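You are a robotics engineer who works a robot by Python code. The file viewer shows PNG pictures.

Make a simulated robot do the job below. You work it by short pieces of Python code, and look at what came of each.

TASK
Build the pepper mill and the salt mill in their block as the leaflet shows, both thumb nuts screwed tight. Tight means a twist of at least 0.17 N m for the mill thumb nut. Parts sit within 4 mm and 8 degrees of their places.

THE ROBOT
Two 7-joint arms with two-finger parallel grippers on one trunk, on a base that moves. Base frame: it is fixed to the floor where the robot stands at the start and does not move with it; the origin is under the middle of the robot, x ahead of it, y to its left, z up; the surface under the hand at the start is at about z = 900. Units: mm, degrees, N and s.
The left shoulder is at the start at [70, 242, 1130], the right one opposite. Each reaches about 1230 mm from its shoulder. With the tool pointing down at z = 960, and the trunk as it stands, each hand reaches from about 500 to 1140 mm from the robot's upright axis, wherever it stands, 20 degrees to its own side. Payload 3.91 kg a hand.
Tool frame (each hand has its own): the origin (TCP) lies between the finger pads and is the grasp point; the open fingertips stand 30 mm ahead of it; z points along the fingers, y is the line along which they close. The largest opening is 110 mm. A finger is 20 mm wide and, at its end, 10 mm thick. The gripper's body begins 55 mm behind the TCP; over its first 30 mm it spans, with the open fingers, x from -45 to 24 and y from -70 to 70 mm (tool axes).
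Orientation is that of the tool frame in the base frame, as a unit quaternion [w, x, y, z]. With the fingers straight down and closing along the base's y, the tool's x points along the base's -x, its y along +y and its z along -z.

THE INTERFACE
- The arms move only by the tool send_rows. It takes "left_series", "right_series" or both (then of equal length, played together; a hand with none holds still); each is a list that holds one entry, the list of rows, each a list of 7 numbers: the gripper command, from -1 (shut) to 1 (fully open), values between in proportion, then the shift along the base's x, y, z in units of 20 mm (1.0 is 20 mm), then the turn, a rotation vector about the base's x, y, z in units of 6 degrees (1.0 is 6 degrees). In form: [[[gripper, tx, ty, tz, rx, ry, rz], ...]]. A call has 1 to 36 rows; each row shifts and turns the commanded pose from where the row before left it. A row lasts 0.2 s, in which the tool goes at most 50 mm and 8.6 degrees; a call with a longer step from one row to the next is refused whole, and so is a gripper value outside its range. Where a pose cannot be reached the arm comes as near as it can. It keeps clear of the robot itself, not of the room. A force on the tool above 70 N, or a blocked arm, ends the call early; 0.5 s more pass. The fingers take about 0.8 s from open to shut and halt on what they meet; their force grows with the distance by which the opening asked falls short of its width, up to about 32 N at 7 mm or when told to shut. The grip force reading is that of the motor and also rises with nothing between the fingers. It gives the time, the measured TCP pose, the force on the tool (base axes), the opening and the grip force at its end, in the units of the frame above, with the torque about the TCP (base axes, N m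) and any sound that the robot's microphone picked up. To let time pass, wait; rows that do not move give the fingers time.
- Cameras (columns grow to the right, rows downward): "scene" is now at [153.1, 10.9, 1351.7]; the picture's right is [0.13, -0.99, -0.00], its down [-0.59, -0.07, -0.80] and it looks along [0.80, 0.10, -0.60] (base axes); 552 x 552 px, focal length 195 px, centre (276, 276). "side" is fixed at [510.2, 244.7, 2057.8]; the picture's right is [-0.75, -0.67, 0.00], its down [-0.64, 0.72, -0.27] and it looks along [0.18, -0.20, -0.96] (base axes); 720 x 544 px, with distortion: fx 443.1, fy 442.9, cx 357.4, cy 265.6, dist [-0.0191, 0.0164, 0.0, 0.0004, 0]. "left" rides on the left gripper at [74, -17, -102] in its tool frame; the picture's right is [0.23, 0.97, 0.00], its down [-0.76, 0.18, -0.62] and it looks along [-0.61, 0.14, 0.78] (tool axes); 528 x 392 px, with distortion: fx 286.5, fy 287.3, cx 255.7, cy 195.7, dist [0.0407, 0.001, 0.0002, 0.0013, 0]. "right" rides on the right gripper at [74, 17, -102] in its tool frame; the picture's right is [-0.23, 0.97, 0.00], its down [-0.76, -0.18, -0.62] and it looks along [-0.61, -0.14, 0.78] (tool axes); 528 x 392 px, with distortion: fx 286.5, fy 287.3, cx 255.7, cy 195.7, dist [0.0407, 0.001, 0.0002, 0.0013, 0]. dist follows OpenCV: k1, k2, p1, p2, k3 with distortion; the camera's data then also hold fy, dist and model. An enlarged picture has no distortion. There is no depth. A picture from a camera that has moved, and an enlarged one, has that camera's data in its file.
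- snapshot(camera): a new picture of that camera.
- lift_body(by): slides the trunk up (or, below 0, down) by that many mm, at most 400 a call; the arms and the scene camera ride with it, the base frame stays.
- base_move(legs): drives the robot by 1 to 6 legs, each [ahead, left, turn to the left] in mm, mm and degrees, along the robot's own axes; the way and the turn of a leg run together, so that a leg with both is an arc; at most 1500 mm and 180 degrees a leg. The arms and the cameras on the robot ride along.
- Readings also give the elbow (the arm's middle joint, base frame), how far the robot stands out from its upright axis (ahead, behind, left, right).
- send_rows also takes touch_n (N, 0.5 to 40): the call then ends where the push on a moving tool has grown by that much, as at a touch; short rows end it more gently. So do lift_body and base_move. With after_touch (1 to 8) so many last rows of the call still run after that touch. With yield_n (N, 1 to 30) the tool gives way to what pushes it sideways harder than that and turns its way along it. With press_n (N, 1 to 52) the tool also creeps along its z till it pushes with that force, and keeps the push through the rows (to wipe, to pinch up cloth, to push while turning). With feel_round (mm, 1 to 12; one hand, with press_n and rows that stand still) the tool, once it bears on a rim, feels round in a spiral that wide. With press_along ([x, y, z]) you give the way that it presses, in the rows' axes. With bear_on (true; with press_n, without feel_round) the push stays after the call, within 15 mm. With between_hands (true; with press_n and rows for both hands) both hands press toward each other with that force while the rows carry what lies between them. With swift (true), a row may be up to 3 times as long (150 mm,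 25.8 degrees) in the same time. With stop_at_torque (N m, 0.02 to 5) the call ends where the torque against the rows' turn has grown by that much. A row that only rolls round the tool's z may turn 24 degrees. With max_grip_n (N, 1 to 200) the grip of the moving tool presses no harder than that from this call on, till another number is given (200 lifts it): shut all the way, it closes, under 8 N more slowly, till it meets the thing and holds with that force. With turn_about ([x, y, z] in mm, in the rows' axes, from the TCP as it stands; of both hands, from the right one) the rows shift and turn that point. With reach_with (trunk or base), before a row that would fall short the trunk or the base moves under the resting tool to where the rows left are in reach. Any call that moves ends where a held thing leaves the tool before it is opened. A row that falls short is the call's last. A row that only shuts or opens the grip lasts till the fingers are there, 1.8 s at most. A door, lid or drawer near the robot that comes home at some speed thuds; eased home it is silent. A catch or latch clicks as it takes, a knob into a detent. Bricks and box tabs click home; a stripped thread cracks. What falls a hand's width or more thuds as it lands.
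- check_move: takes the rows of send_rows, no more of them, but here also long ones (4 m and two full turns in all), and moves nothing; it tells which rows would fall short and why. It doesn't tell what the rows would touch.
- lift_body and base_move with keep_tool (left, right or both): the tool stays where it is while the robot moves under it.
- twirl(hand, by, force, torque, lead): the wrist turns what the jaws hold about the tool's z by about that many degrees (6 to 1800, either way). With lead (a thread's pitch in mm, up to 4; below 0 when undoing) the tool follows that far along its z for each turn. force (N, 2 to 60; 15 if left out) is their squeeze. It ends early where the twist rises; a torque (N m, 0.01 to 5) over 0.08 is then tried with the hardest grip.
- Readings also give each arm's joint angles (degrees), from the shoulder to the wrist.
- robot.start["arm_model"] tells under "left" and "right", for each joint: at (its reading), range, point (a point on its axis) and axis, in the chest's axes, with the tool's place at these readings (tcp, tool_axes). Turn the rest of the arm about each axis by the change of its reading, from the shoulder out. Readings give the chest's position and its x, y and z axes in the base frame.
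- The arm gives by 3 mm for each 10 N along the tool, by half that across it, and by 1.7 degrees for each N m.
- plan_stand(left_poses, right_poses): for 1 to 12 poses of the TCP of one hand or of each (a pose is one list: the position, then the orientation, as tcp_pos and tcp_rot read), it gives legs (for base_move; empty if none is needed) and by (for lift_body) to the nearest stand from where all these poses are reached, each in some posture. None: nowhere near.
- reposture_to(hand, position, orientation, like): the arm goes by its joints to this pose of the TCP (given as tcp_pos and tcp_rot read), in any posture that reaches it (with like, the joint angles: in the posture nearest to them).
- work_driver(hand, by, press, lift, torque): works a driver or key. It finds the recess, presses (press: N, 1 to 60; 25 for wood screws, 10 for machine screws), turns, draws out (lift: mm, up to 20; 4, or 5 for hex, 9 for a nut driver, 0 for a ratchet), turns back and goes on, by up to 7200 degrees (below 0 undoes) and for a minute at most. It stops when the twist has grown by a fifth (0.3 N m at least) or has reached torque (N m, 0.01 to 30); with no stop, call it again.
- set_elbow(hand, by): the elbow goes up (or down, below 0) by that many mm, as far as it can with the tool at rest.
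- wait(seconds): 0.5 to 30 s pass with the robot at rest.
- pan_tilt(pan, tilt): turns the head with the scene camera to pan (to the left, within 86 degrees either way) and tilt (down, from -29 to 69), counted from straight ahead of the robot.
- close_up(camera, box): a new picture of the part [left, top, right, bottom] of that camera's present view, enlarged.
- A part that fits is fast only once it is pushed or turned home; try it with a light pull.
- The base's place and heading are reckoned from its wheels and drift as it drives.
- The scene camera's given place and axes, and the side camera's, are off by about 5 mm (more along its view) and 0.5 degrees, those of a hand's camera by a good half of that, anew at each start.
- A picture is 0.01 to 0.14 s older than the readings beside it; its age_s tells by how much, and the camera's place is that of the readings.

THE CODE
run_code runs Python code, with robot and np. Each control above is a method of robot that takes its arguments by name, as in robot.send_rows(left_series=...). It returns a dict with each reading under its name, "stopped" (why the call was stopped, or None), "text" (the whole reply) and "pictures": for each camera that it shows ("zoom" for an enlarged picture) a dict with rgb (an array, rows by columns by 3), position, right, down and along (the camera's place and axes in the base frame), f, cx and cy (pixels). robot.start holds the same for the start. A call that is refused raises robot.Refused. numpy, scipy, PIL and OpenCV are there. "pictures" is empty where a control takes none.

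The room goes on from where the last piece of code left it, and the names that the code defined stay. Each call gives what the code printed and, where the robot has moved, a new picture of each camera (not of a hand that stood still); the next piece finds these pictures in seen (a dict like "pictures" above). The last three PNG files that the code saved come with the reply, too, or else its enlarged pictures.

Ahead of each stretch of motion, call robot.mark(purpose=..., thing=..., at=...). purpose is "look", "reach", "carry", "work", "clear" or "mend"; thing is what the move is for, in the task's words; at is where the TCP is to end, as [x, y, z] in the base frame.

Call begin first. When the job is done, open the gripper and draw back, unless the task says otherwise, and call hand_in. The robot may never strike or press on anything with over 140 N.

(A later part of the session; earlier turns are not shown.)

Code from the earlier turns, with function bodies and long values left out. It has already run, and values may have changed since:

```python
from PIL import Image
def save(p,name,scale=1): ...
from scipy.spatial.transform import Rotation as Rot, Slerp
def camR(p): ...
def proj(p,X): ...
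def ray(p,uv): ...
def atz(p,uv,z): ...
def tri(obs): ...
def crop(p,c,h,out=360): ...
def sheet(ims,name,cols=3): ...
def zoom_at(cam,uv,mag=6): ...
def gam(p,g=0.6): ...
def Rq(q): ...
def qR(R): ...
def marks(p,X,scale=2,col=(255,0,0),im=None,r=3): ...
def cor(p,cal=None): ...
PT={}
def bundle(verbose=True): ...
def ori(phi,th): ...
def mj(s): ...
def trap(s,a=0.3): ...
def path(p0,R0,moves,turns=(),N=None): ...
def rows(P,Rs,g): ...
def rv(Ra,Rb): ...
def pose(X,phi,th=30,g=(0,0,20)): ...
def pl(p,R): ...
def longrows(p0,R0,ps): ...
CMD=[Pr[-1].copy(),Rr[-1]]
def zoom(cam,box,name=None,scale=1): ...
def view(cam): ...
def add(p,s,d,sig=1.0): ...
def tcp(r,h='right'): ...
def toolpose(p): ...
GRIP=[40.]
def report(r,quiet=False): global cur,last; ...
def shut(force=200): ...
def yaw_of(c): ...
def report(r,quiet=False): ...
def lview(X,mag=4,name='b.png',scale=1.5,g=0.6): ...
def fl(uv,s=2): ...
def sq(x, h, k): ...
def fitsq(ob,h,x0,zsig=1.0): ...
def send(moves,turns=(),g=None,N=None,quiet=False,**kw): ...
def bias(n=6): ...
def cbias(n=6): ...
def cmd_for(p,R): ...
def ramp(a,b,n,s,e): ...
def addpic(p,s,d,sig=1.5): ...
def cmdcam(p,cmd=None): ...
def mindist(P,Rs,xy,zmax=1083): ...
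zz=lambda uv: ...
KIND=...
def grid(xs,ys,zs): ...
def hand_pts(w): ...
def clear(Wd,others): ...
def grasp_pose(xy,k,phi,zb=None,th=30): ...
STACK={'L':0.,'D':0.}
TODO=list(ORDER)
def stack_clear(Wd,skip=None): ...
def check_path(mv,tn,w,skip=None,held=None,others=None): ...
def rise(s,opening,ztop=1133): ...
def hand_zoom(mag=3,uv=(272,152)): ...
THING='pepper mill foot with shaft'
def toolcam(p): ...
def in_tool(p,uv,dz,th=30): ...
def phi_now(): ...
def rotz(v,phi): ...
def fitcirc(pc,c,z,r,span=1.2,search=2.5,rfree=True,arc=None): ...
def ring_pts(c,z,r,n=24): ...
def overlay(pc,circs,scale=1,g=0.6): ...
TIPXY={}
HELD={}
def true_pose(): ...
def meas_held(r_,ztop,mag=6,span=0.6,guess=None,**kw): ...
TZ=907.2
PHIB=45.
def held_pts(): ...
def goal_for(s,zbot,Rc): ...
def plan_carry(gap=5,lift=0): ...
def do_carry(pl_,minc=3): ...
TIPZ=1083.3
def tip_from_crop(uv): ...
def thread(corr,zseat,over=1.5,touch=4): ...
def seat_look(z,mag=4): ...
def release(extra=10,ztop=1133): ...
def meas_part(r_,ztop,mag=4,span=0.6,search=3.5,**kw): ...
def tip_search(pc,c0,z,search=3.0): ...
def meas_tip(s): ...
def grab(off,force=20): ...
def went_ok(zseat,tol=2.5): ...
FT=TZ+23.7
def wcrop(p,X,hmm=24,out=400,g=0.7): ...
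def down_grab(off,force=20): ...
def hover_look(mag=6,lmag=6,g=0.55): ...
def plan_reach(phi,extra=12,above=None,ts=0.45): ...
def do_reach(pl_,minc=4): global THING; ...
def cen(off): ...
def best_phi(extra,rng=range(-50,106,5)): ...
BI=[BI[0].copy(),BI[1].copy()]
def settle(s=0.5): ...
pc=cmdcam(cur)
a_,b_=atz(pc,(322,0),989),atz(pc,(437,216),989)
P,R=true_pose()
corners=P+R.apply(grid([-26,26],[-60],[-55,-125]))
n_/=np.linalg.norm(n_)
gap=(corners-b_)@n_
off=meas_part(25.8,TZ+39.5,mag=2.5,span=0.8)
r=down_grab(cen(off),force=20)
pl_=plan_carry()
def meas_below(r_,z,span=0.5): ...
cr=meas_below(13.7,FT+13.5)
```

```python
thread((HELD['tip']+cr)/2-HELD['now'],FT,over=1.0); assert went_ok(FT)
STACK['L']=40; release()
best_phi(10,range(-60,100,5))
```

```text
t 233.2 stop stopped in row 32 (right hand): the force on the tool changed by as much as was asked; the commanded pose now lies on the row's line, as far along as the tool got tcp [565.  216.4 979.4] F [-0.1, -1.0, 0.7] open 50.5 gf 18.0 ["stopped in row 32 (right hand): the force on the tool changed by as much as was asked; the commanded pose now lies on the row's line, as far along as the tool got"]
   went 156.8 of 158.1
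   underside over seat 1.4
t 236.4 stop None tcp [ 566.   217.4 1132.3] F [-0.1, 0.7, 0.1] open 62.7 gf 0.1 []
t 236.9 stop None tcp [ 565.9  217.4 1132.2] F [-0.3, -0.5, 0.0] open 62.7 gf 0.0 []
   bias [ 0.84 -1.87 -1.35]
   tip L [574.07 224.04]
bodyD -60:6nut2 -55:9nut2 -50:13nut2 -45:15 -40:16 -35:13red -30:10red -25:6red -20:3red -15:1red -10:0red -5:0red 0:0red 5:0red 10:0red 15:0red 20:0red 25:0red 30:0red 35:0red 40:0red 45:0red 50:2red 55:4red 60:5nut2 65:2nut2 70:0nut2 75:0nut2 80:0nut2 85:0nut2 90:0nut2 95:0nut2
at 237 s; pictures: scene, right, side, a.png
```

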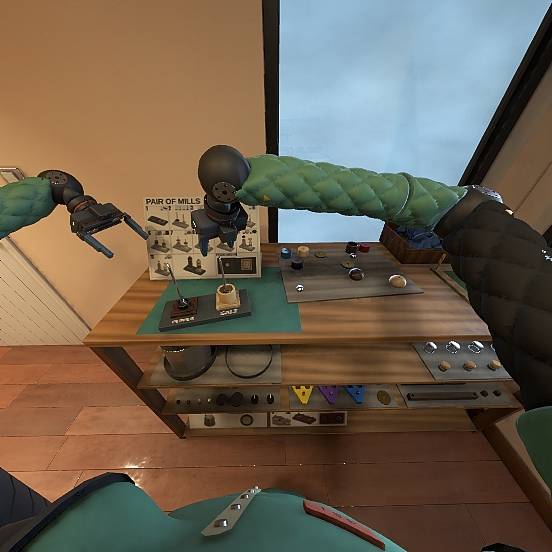

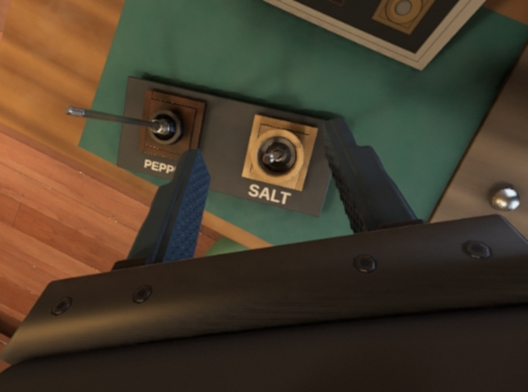

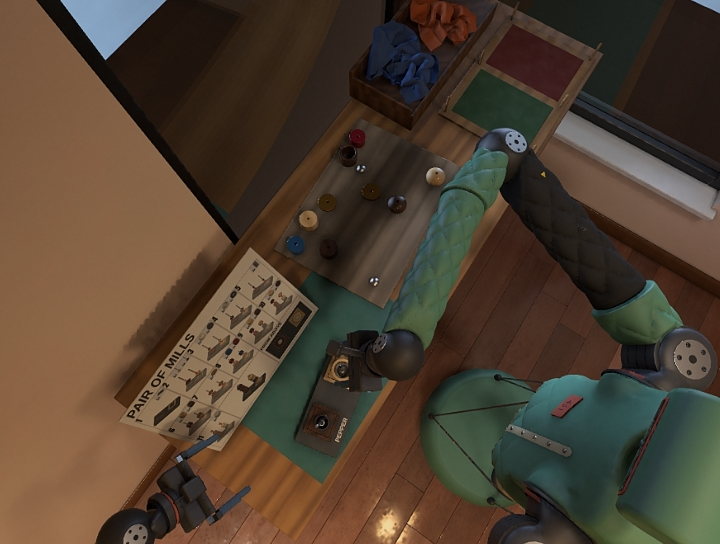

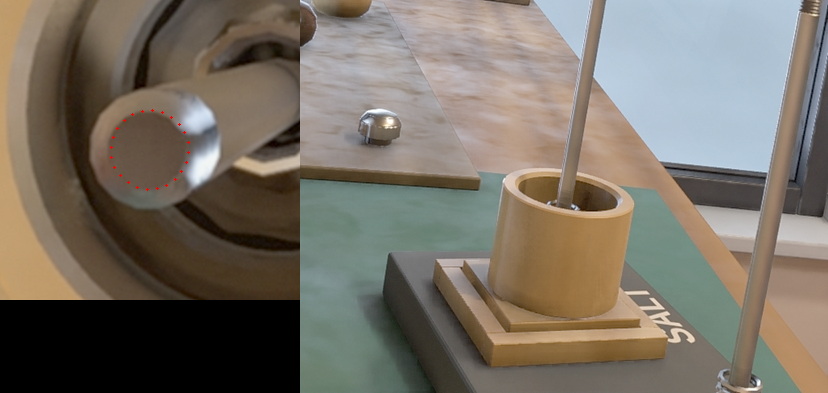

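```python
pl_=plan_reach(-42,extra=12); do_reach(pl_); off=meas_part(25.7,TZ+39.5,mag=2.5,span=0.8)
```

```text
clearances {'shaftL': (18.9, 3.5), 'red': (19.8, 28.0), 'nut2': (17.3, 29.0)} every row is in reach
t 242.4 stop None tcp [ 958.9 -224.4  987.4] F [0.9, -0.8, 0.0] open 63.4 gf 0.0 []
t 242.9 stop None tcp [ 958.7 -224.4  987.6] F [0.3, 0.7, -0.6] open 63.4 gf 0.2 []
   bias [ 0.12 -1.44 -1.67]
   part [ 966.79 -231.58] vs map [-0.2  -1.65] 25.73 0.8055555555555556 off ahead/left [ 0.7  -0.44]
at 243 s; pictures: scene, right, side, b.png
```

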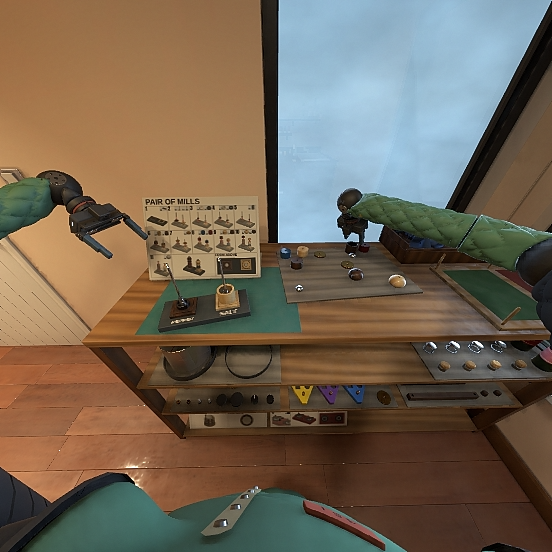

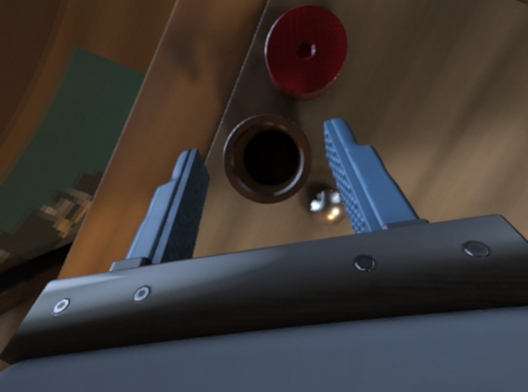

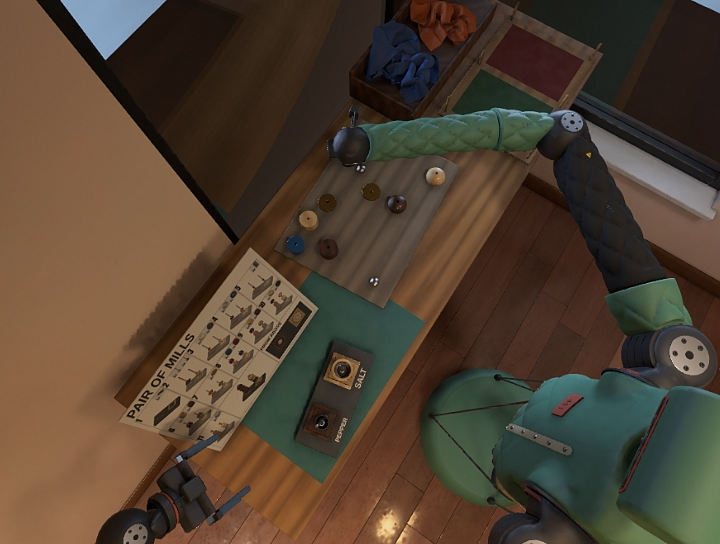

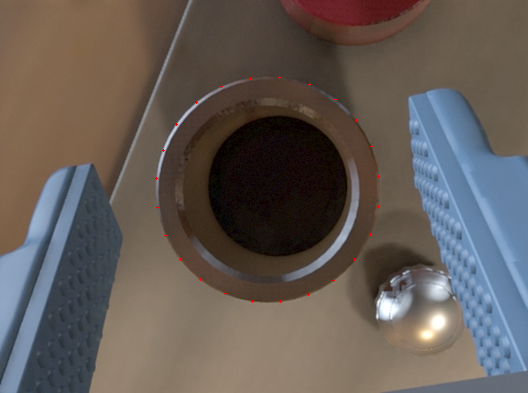

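```python
r=down_grab(cen(off),force=20); meas_held(25.6,TZ+39.5,mag=2.5)
assert 48<r['right_opening']<54
pl_=plan_carry(lift=1); do_carry(pl_); hover_look(2.5,4)
cr=meas_below(13.7,FT+13.5)
```

```text
t 245.4 stop None tcp [ 959.8 -223.8  954.2] F [0.1, -0.3, -0.8] open 63.4 gf 0.1 []
t 246.7 stop None tcp [ 959.9 -224.   954.6] F [0.4, 0.0, 1.5] open 51.2 gf 18.3 []
   held [ 966.53 -231.38] 25.64 0.8888888888888888 ahead/left [ 9.67 -0.58 -7.5 ]
   clearances {'nut2': (11.9, 0.0), 'red': (16.0, 3.0), 'shaftL': (23.3, 22.0)} every row is in reach
t 253.0 stop None tcp [ 521.8  339.4 1135.4] F [-0.8, -0.4, 0.1] open 51.2 gf 18.4 []
t 253.5 stop None tcp [ 521.8  339.5 1135.5] F [-0.3, 0.0, -0.1] open 51.2 gf 18.2 []
   bias [ 0.26 -1.17 -1.46]
   hole now [528.43 345.38] shift in hand [-0.02 -0.05] 25.61 1.0 tip [528.05 345.3 ]
   tip seen [527.15 346.1 ] corr [-1.28  0.72]
   below [526.38 345.07] 13.65 0.75 corr [-2.05 -0.31]
at 254 s; pictures: scene, right, side, a.png, c.png
```

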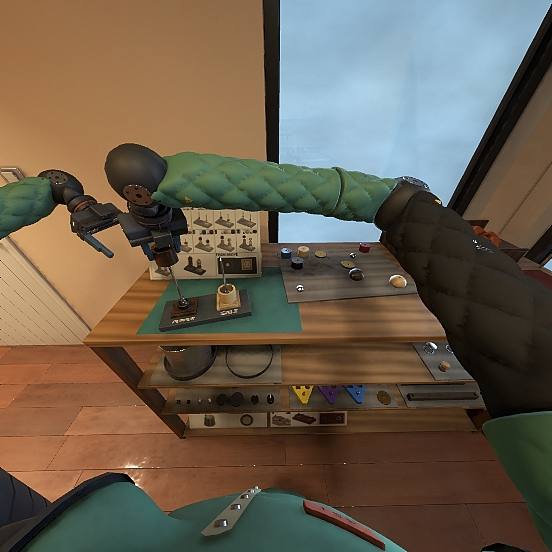

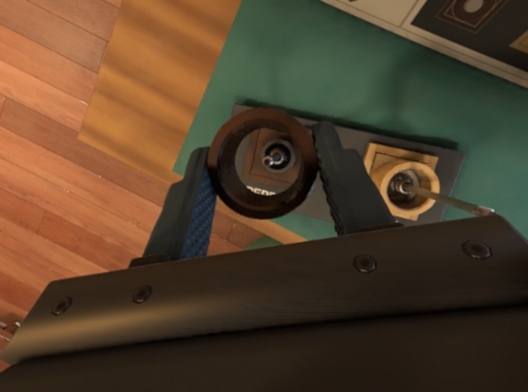

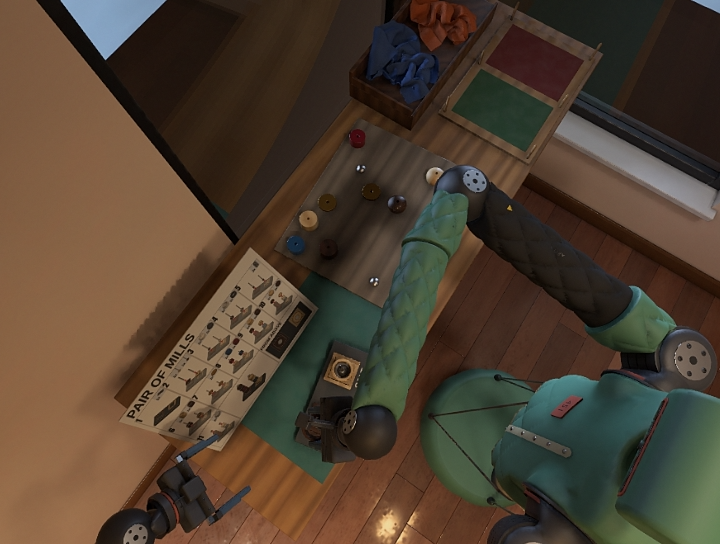

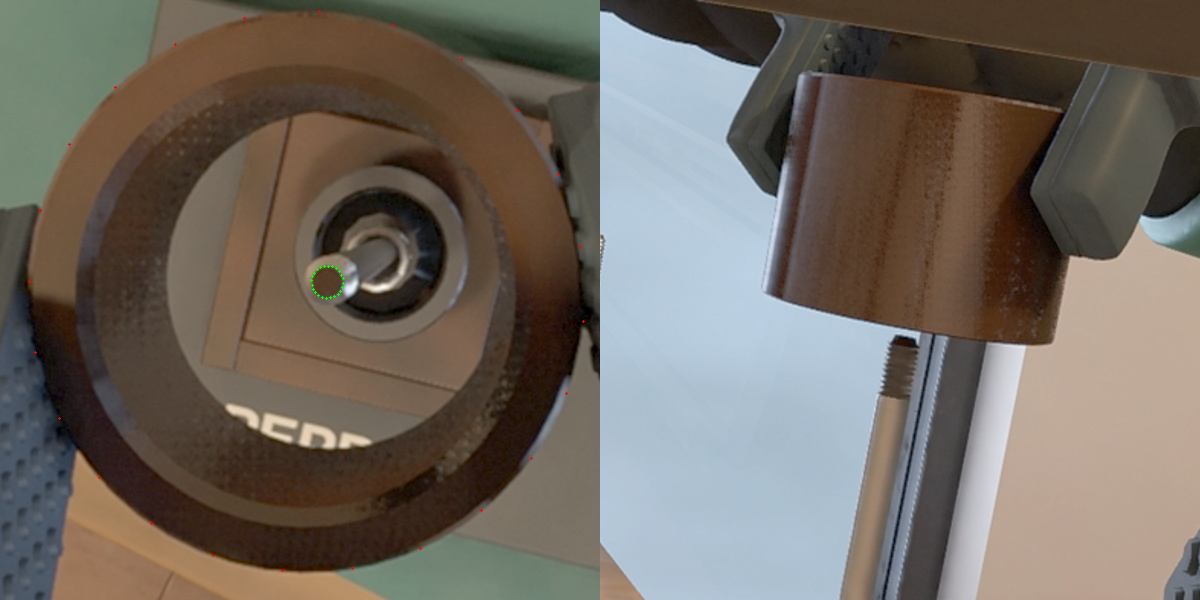

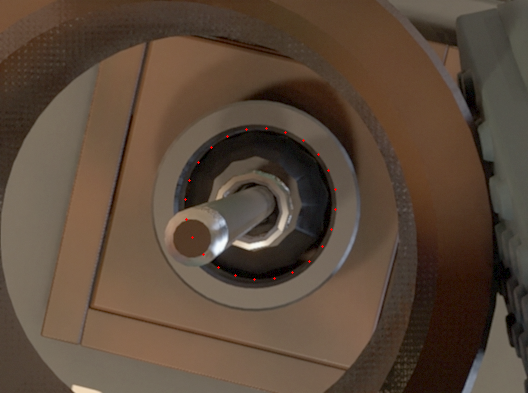

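```python
thread((HELD['tip']+cr)/2-HELD['now'],FT,over=0.3); assert went_ok(FT)
STACK['D']=40; release()
KIND['disc']=(26.5,8,7.5,32.4)
pl_=plan_reach(62,extra=13); do_reach(pl_); off=meas_part(26,TZ+7.5,mag=2.5,span=1.0,search=2.5)
```

```text
t 262.1 stop stopped in row 31 (right hand): the force on the tool changed by as much as was asked; the commanded pose now lies on the row's line, as far along as the tool got tcp [518.7 338.5 978.7] F [-0.4, -0.1, 0.1] open 51.2 gf 18.0 ["stopped in row 31 (right hand): the force on the tool changed by as much as was asked; the commanded pose now lies on the row's line, as far along as the tool got"]
   went 156.7 of 157.6
   underside over seat 1.0
t 265.3 stop None tcp [ 519.8  339.4 1132.1] F [0.7, 0.6, 0.2] open 62.0 gf 0.1 []
t 265.8 stop None tcp [ 519.9  339.4 1131.8] F [-0.2, 0.4, 0.6] open 62.0 gf 0.1 []
   bias [ 0.31 -1.22 -1.81]
   tip D [527.15 345.8 ]
   clearances {'shaftD': (19.1, 3.5), 'upL': (23.4, 25.5)} every row is in reach
t 271.4 stop None tcp [913.6 -95.8 957.2] F [0.9, 0.0, 0.1] open 66.1 gf 0.1 []
t 271.9 stop None tcp [913.6 -95.9 957.6] F [0.6, 1.2, 0.3] open 66.1 gf 0.0 []
   bias [ 0.12 -2.07 -1.43]
   part [918.24 -87.47] vs map [ 0.23 -0.04] 25.65 0.7222222222222222 off ahead/left [1.92 0.89]
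at 272 s; pictures: scene, right, side, a.png, b.png
```

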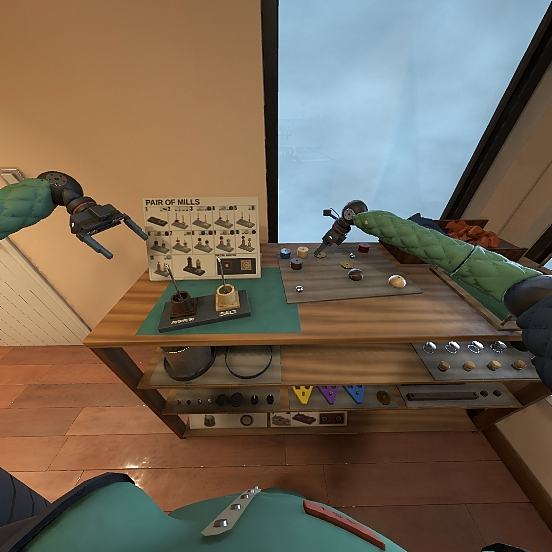

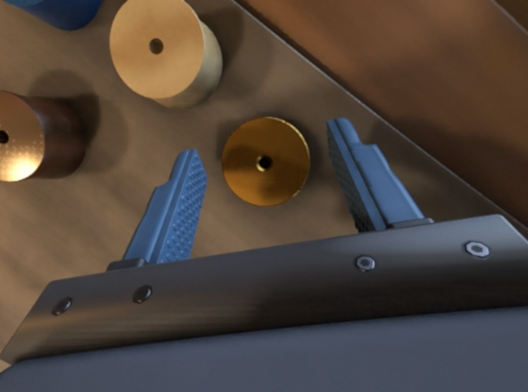

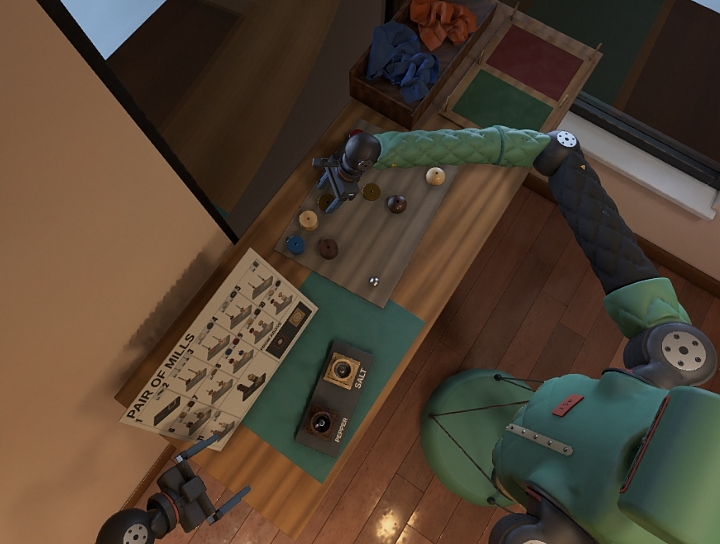

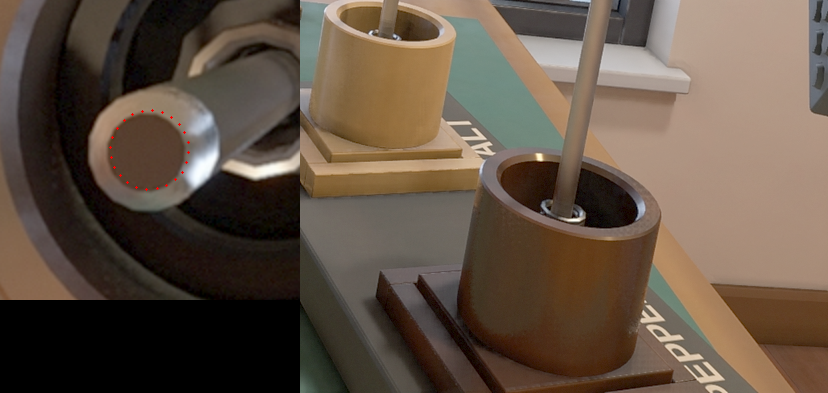

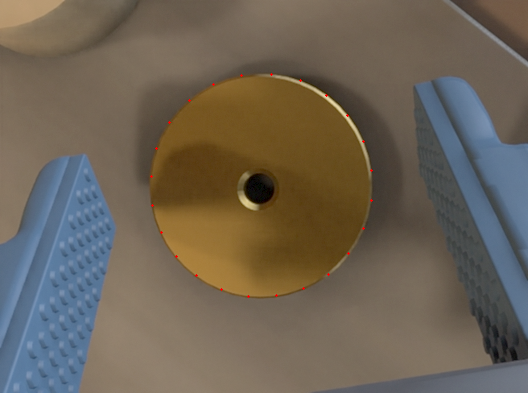

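```python
KIND['disc']=(26,7.5,7.5,32.4)
def down_grab(off,force=20,touch_ok=False):
    n,k,s=TODO[0]; dz=TZ+KIND[k][3]-true_pose()[0][2]; nn=int(np.ceil(-dz/4.5))+2
    robot.mark(purpose='reach',thing=THING,at=(CMD[0]+off+[0,0,dz]).tolist())
    r=send([(off,0,2),([0,0,dz+2],0,nn),([0,0,-2],nn-1,3)],quiet=True,touch_n=3,max_grip_n=force)
    assert not r['stopped'] or (touch_ok and true_pose()[0][2]-TZ-KIND[k][3]<1.5)
    r=robot.send_rows(right_series=[[[-1,0,0,0,0,0,0]]],max_grip_n=force); GRIP[0]=0.; report(r,True); return r
r=down_grab(cen(off),force=25,touch_ok=True); meas_held(4.8,TZ+7.5,mag=6).resize((528,393)).save('b.png')
assert 48<r['right_opening']<54
pl_=plan_carry(); do_carry(pl_); hover_look(6,4)
```

```text
t 273.9 stop None tcp [914.1 -94.  939.3] F [-0.6, -0.7, -0.3] open 66.1 gf 0.0 []
t 274.9 stop None tcp [915.4 -93.6 940.1] F [-0.7, 0.3, 2.1] open 50.6 gf 23.4 []
   held [917.76 -88.31] 4.89 0.9305555555555556 ahead/left [  6.54  -0.52 -24.9 ]
   clearances {'upL': (21.5, 0.0)} every row is in reach
t 280.0 stop None tcp [ 569.4  219.7 1120. ] F [-0.1, 0.9, -0.9] open 50.6 gf 23.3 []
t 280.5 stop None tcp [ 569.5  219.7 1119.9] F [0.8, -0.4, -0.9] open 50.6 gf 23.5 []
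   bias [ 0.34 -2.38 -1.81]
   hole now [574.33 223.81] shift in hand [0.05 0.06] 4.88 1.0 tip [574.07 224.04]
   tip seen [573.37 223.14] corr [-0.95 -0.67]
at 280 s; pictures: scene, right, side, b.png, a.png
```

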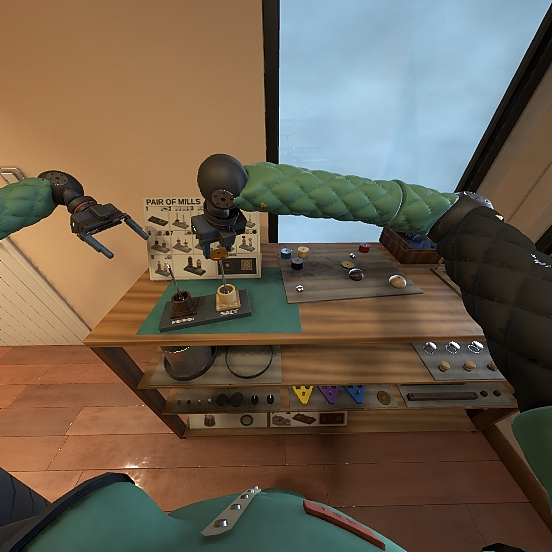

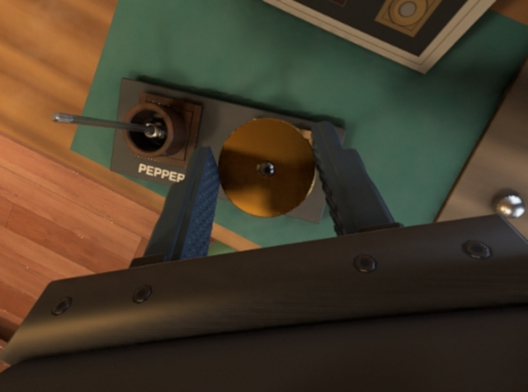

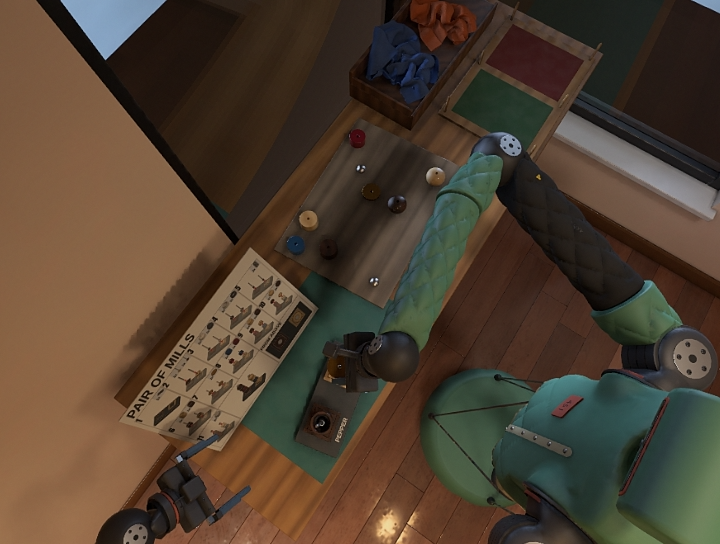

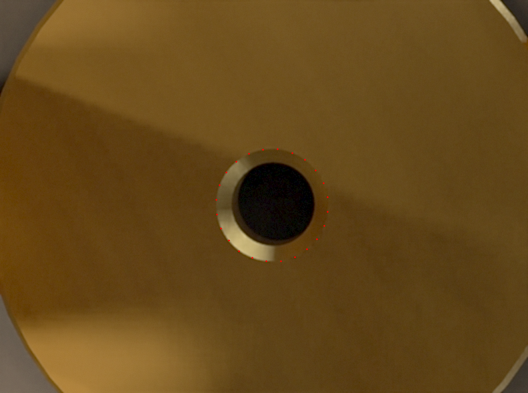

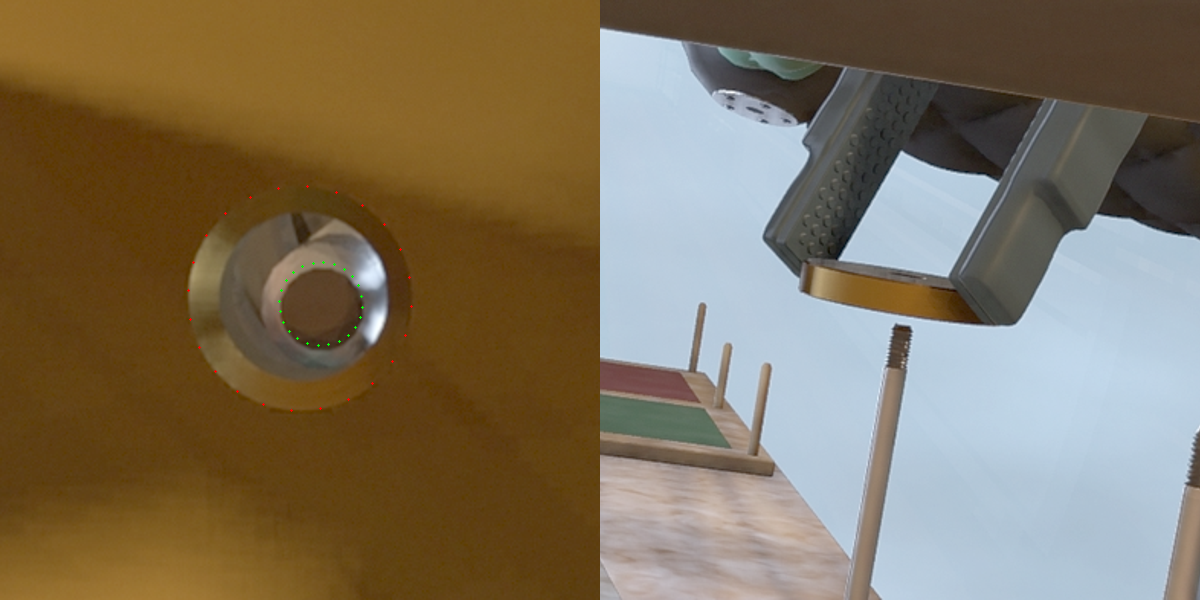

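```python
FT=931.6
thread(tip_from_crop((322,309))-HELD['now'],FT+40,over=0.5,touch=3); assert went_ok(FT+40)
STACK['L']=47.5; release()
pl_=plan_reach(20,extra=13); do_reach(pl_); off=meas_part(25.7,TZ+7.5,mag=2.5,span=1.0,search=2.5)
```

```text
t 287.8 stop None tcp [ 568.7  220.4 1004.3] F [-0.8, 0.5, -1.4] open 50.6 gf 23.8 []
   went 116.8 of 116.3
   underside over seat -0.5
t 290.9 stop None tcp [ 568.6  219.4 1133.9] F [-0.1, 0.2, -0.3] open 61.5 gf 0.1 []
t 291.4 stop None tcp [ 568.6  219.5 1133.7] F [-1.0, 0.1, -0.4] open 61.5 gf 0.1 []
   bias [ 0.52 -1.95 -0.26]
   tip L [574.17 223.84]
   clearances {'shaftL': (19.0, 3.0), 'knobD': (22.4, 26.0)} every row is in reach
t 296.5 stop None tcp [ 840.7 -198.9  956.2] F [-0.3, -0.5, 0.2] open 64.5 gf 0.0 []
t 297.0 stop None tcp [ 841.9 -198.6  955.8] F [0.4, 0.0, 0.4] open 64.5 gf 0.0 []
   bias [ 2.   -1.34 -0.77]
   part [ 848.14 -195.92] vs map [ 1.16 -0.42] 25.76 0.7777777777777778 off ahead/left [-0.49  0.47]
at 297 s; pictures: scene, right, side, a.png, b.png
```

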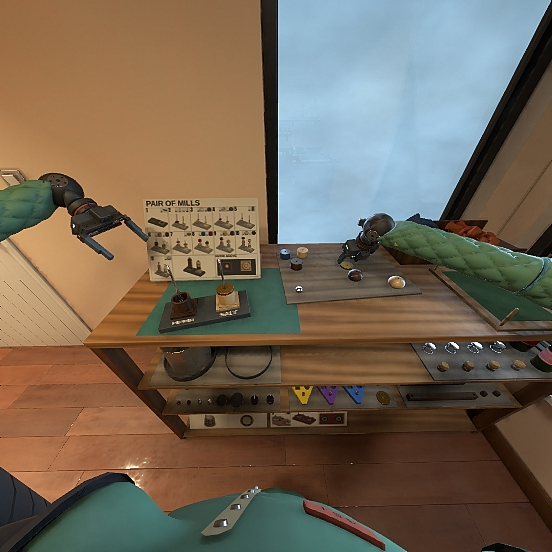

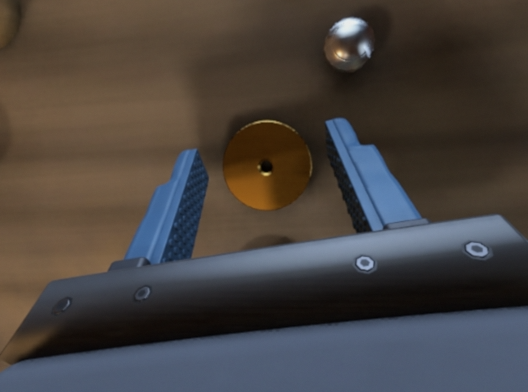

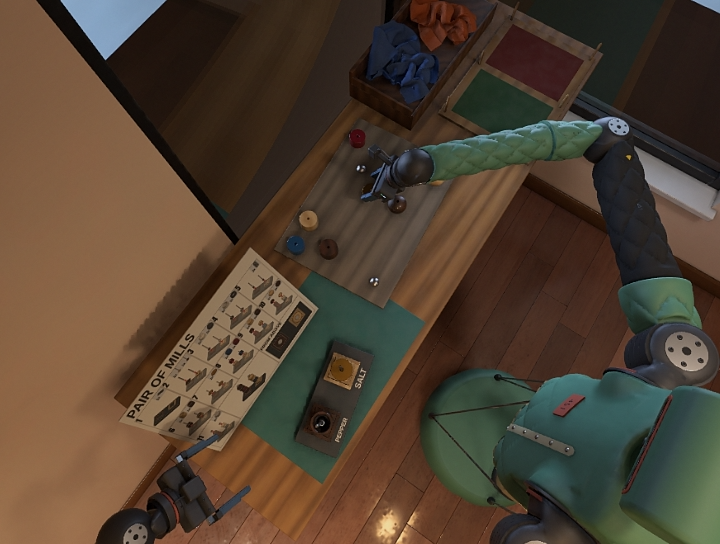

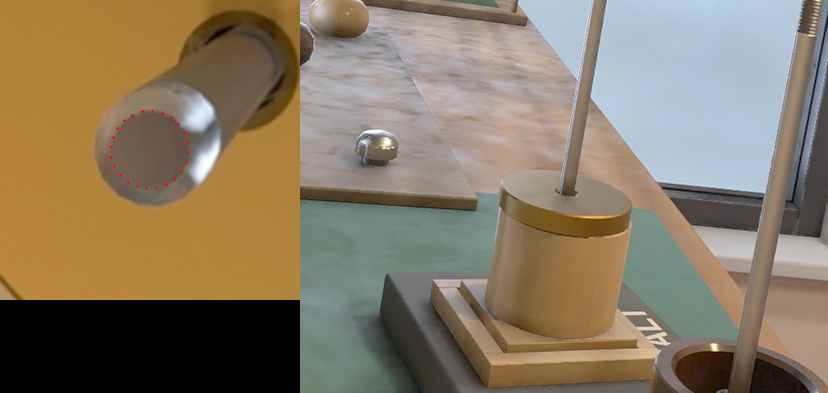

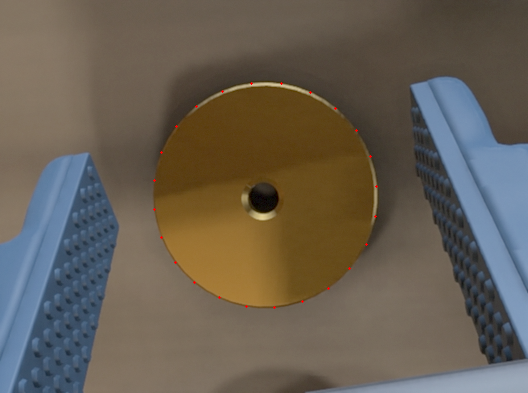

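```python
r=down_grab(cen(off),force=25,touch_ok=True); meas_held(4.85,TZ+7.5,mag=6)
assert 48<r['right_opening']<54
pl_=plan_carry(); do_carry(pl_); hover_look(6,4)
```

```text
t 298.8 stop None tcp [ 838.9 -197.7  939. ] F [0.3, -0.1, 0.3] open 64.5 gf 0.0 []
t 300.1 stop None tcp [ 839.4 -197.3  939. ] F [-0.5, 0.5, -0.7] open 49.4 gf 24.7 []
   held [ 847.96 -196.02] 4.89 0.9583333333333334 ahead/left [  7.3   -0.58 -24.9 ]
   clearances {'knobD': (22.9, 0.0), 'shaftL': (19.7, 19.0)} every row is in reach
t 306.0 stop None tcp [ 520.7  340.8 1120.3] F [0.1, 0.3, -0.1] open 48.9 gf 25.4 []
t 306.5 stop None tcp [ 520.7  340.7 1120.2] F [-0.2, 0.1, -0.7] open 48.9 gf 25.1 []
   bias [ 1.2  -1.27 -1.44]
   hole now [526.41 345.89] shift in hand [0.05 0.03] 4.89 1.0 tip [527.15 345.8 ]
   tip seen [528.35 345.5 ] corr [ 1.94 -0.39]
at 306 s; pictures: scene, right, side, a.png
```

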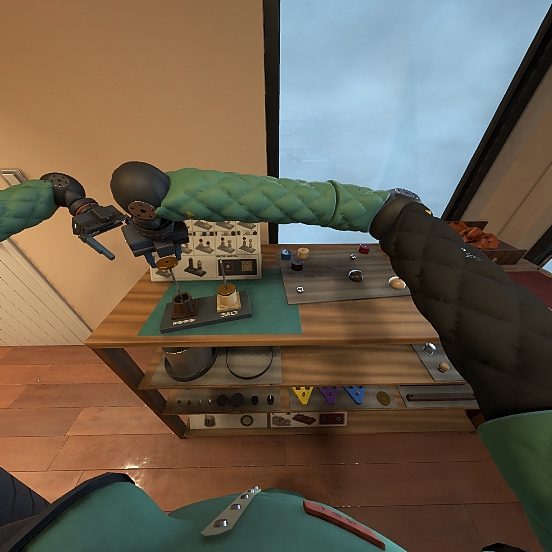

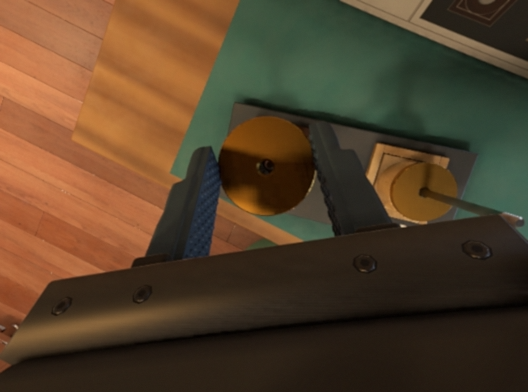

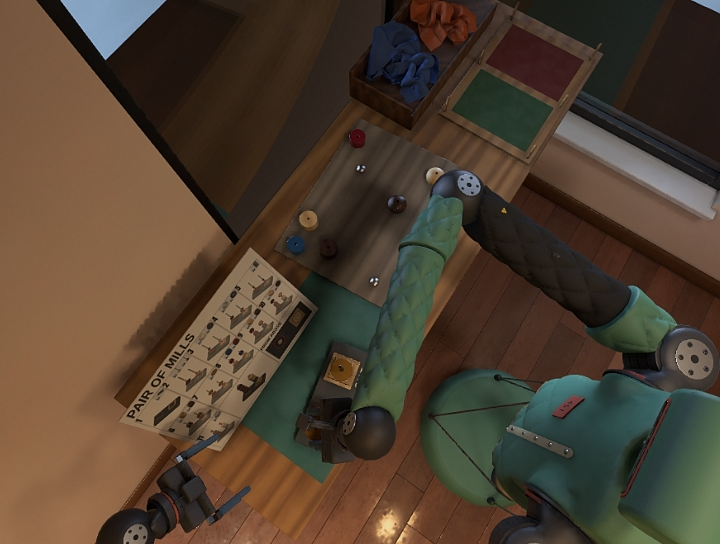

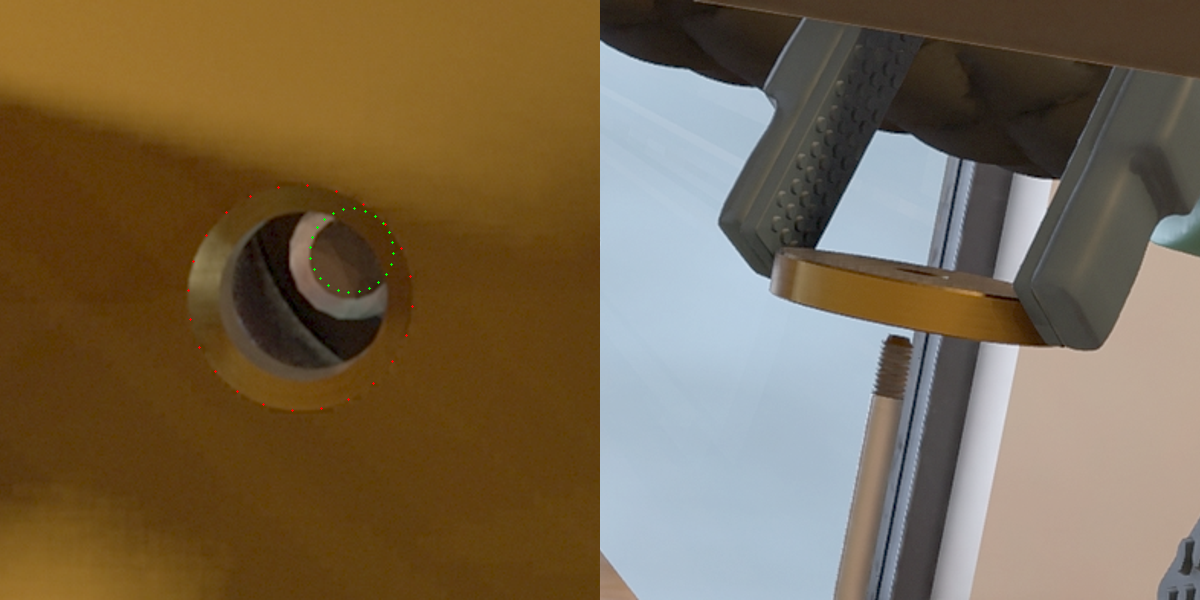

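```python
def thread(corr,zseat,over=1.5,touch=4):
    P,R=true_pose(); bot=P+R.apply(HELD['top']-HELD['axis']*HELD['h']); D=bot[2]-zseat; z0=CMD[0][2]
    robot.mark(purpose='carry',thing=THING,at=(CMD[0]+[*corr,-D]).tolist())
    first=min(10,D-3); mid=D-3-first; nm=min(max(int(np.ceil(mid/4.6)),1),22); a=2 if np.linalg.norm(corr)>1.2 else 1
    mv=[([*corr,0],0,2),([0,0,-first],a,6),([0,0,-mid],4+a,nm+2),([0,0,-3-over],4+a+nm,5)]
    r=send(mv,touch_n=touch,quiet=True); print('   went',round(z0-CMD[0][2],1),'of',round(D,1)); return r
thread(tip_from_crop((351,256))-HELD['now'],FT+40,over=0.8,touch=3); assert went_ok(FT+40)
STACK['D']=47.5; release()
KIND['band']=(23.5,30,10,39)
best_phi(12,range(0,100,10)); pl_=plan_reach(75,extra=13)
```

```text
t 313.7 stop None tcp [ 522.7  340.5 1003.3] F [-0.7, 0.5, -1.2] open 48.9 gf 25.3 []
   went 116.8 of 116.0
   underside over seat -0.8
t 316.9 stop None tcp [ 522.5  342.  1132.7] F [-0.6, 0.3, -0.7] open 62.2 gf 0.0 []
t 317.4 stop None tcp [ 522.4  342.1 1132.4] F [-0.3, 0.2, 0.5] open 62.2 gf 0.0 []
   bias [ 1.11 -0.74 -0.57]
   tip D [527.55 345.9 ]
blue 0:10upL 10:12upL 20:9upL 30:6upL 40:5upL 50:7upL 60:10upL 70:16 80:20 90:16
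   clearances {'shaftD': (18.7, 3.0), 'leaflet': (17.9, 11.0), 'upL': (20.0, 25.0)} every row is in reach
at 317 s; pictures: scene, right, side, a.png
```

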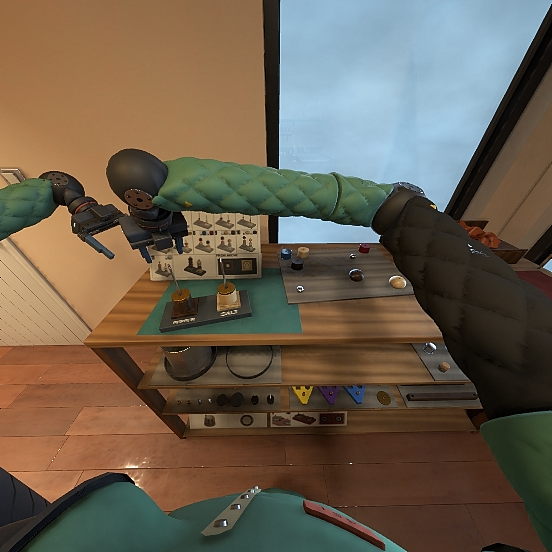

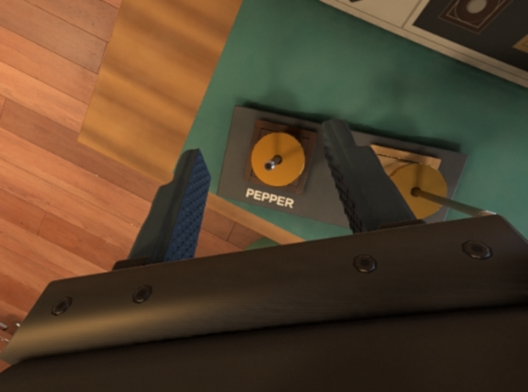

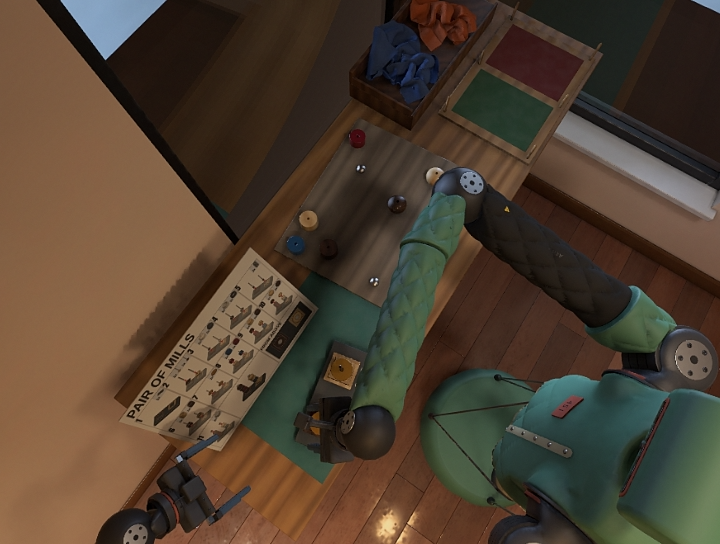

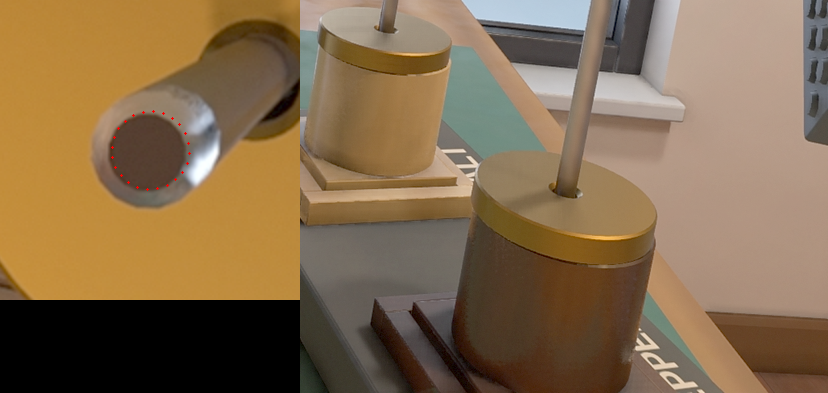

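```python
def plan_reach(phi,extra=12,above=None,ts=0.45,bow=0):
    n,k,s=TODO[0]; w=2*KIND[k][0]+extra
    if above is None: above=KIND[k][1]+31.5+10-KIND[k][3]
    pg,Rg=grasp_pose(PT[n][:2]+[0,-0.6],k,phi); pg=pg-BI[0]+[0,0,above]; Rg=Rot.from_rotvec(-np.radians(BI[1]))*Rg; d=pg-CMD[0]
    N=int(np.ceil(np.linalg.norm(d[:2])/36))+4+bow//2
    low=max(1012-pg[2],15)
    mv=[(d*[0,1,0],0,N-bow),(d*[1,0,0],bow,N-bow),([0,0,d[2]+low],int(N*ts),N-int(N*ts)+1),([0,0,-low],N-1,6)]
    tn=[(rv(CMD[1],Rg),2,N-3)]
    c,txt=check_path(mv+[([0,0,-above],N+5,3)],tn,w,others=TODO[1:]); return dict(mv=mv,tn=tn,w=w,pg=pg,c=c,txt=txt,N=N+5)
def plan_carry(gap=5,lift=0,bow=0):
    n,k,s=TODO[0]; dphi=PHIB-phi_now(); Rc=Rot.from_euler('z',dphi,degrees=True)*CMD[1]
    g=goal_for(s,TIPZ+gap,Rc); d=g-CMD[0]; N=int(np.ceil(np.linalg.norm(d[:2])/38))+4+bow//2; over=14 if s=='D' else 8
    mv=[([0,0,d[2]+over],0,11),(d*[1,0,0],4+lift,N-bow),(d*[0,1,0],4+lift+bow,N-bow),([0,0,-over],N+2+lift,4)]; tn=[([0,0,dphi],5+lift,N-3)]
    c,txt=check_path(mv,tn,2*KIND[k][0],skip=s,held=held_pts()); return dict(mv=mv,tn=tn,g=g,c=c,txt=txt)
pl_=plan_reach(77,extra=13,bow=4,ts=0.55); do_reach(pl_,minc=15); off=meas_part(4.85,TZ+30,mag=2.8,span=0.5)
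```

```text
clearances {'shaftL': (19.1, 6.0), 'upL': (21.8, 27.0)} every row is in reach
t 322.5 stop None tcp [887.   54.2 978. ] F [0.5, 0.3, -0.2] open 60.1 gf 0.1 []
t 323.0 stop None tcp [887.   54.1 978.2] F [-0.6, 0.7, 0.0] open 60.1 gf 0.0 []
   bias [ 0.87 -1.3  -0.82]
   part [889.54  64.51] vs map [-0.5  -0.54] 4.4 0.625 off ahead/left [0.55 0.39]
at 323 s; pictures: scene, right, side, b.png
```

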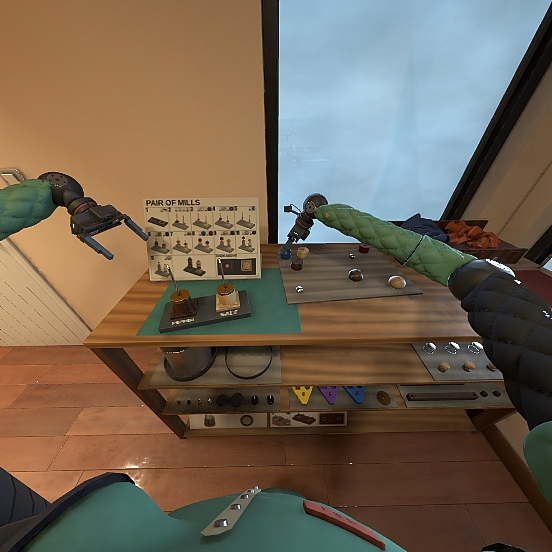

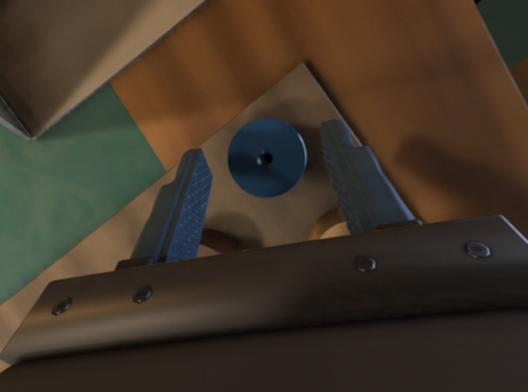

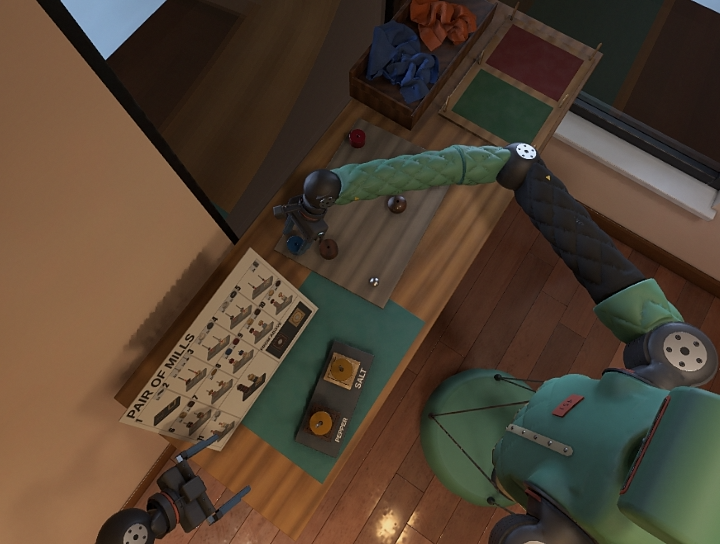

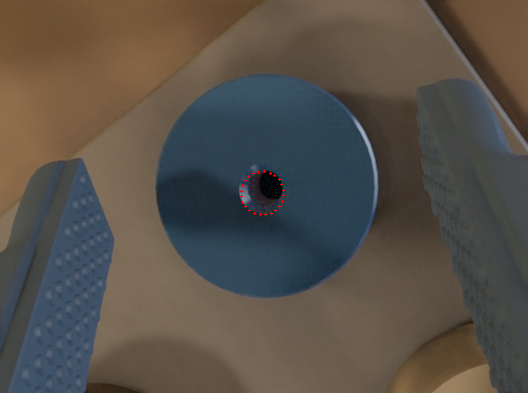

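```python
def hover_look2(mag=2.6,lmag=4,g=0.5,gain=1.0):
    n,k,s=TODO[0]; P,R=true_pose(); top=P+R.apply(HELD['top'])
    p=zoom_at('right',proj(cmdcam(cur),top),mag); pc=cmdcam(p,CMD)
    c,rr_,ql=fitcirc(pc,top,top[2],HELD['r'],span=0.4,search=1.5); print('   axis now',c,'shift in hand',c-top[:2],round(rr_,2),ql,'tip',TIPXY[s])
    HELD['now']=c; HELD['ztop']=top[2]
    p=zoom_at('right',proj(cmdcam(cur),top),6); p['cmd']=(CMD[0].copy(),CMD[1]); pc=cmdcam(p); HELD['hov']=p
    u=proj(pc,top); q=dict(pc); sub=p['rgb'][int(u[1])-60:int(u[1])+60,int(u[0])-60:int(u[0])+60]; q['rgb']=np.clip(p['rgb']*min(255/max(np.percentile(sub,99),1),4),0,255).astype(np.uint8)
    im=overlay(q,[(c,top[2],3.5),(c,TIPZ,1.95),(c,top[2]-HELD['h'],3.5)],4,g); u=u*4
    a=im.crop((u[0]-300,u[1]-300,u[0]+300,u[1]+300))
    K=lview([*TIPXY[s],TIPZ+10],lmag,None); HELD['K']=K
    b=Image.fromarray(gam(K,0.6)['rgb'][::-1,::-1]).resize((806,600),Image.BICUBIC).crop((103,0,703,600))
    S=Image.new('RGB',(1200,600)); S.paste(a,(0,0)); S.paste(b,(600,0)); S.save('a.png')
def tip_from_crop4(uv):
    pc=cmdcam(HELD['hov']); P,R=true_pose(); top=P+R.apply(HELD['top']); u=proj(pc,top)
    return atz(pc,u+(np.array(uv)-300)/4,TIPZ)[:2]
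KIND['band']=(23,30,10,39)
off=meas_part(23,TZ+29.7,mag=2.8,span=0.8,search=2)
r=down_grab(cen(off),force=20); meas_held(23,TZ+29.7,mag=2.6).resize((528,393)).save('b.png')
assert 42<r['right_opening']<49
pl_=plan_carry(bow=3); do_carry(pl_,minc=12); hover_look2()
```

```text
part [890.48  65.22] vs map [0.44 0.17] 22.82 0.9305555555555556 off ahead/left [ 1.45 -0.36]
t 325.6 stop None tcp [888.1  56.3 946.5] F [-0.7, -0.4, 0.6] open 60.1 gf 0.0 []
t 326.8 stop None tcp [888.1  56.2 946.1] F [0.5, 0.1, 0.2] open 44.0 gf 17.4 []
   held [890.47  64.54] 22.76 0.8194444444444444 ahead/left [ 9.33 -0.7  -9.3 ]
   clearances {'upL': (23.2, 0.0)} every row is in reach
t 331.4 stop None tcp [ 567.2  217.9 1127.7] F [1.4, -0.5, -0.7] open 43.5 gf 17.6 []
t 331.9 stop None tcp [ 567.3  217.8 1127.7] F [0.4, 0.3, -1.3] open 43.5 gf 17.7 []
   bias [ 0.91 -1.46 -0.38]
   axis now [574.18 223.81] shift in hand [-0.02  0.03] 22.71 0.8611111111111112 tip [574.17 223.84]
at 332 s; pictures: scene, right, side, b.png, a.png
```

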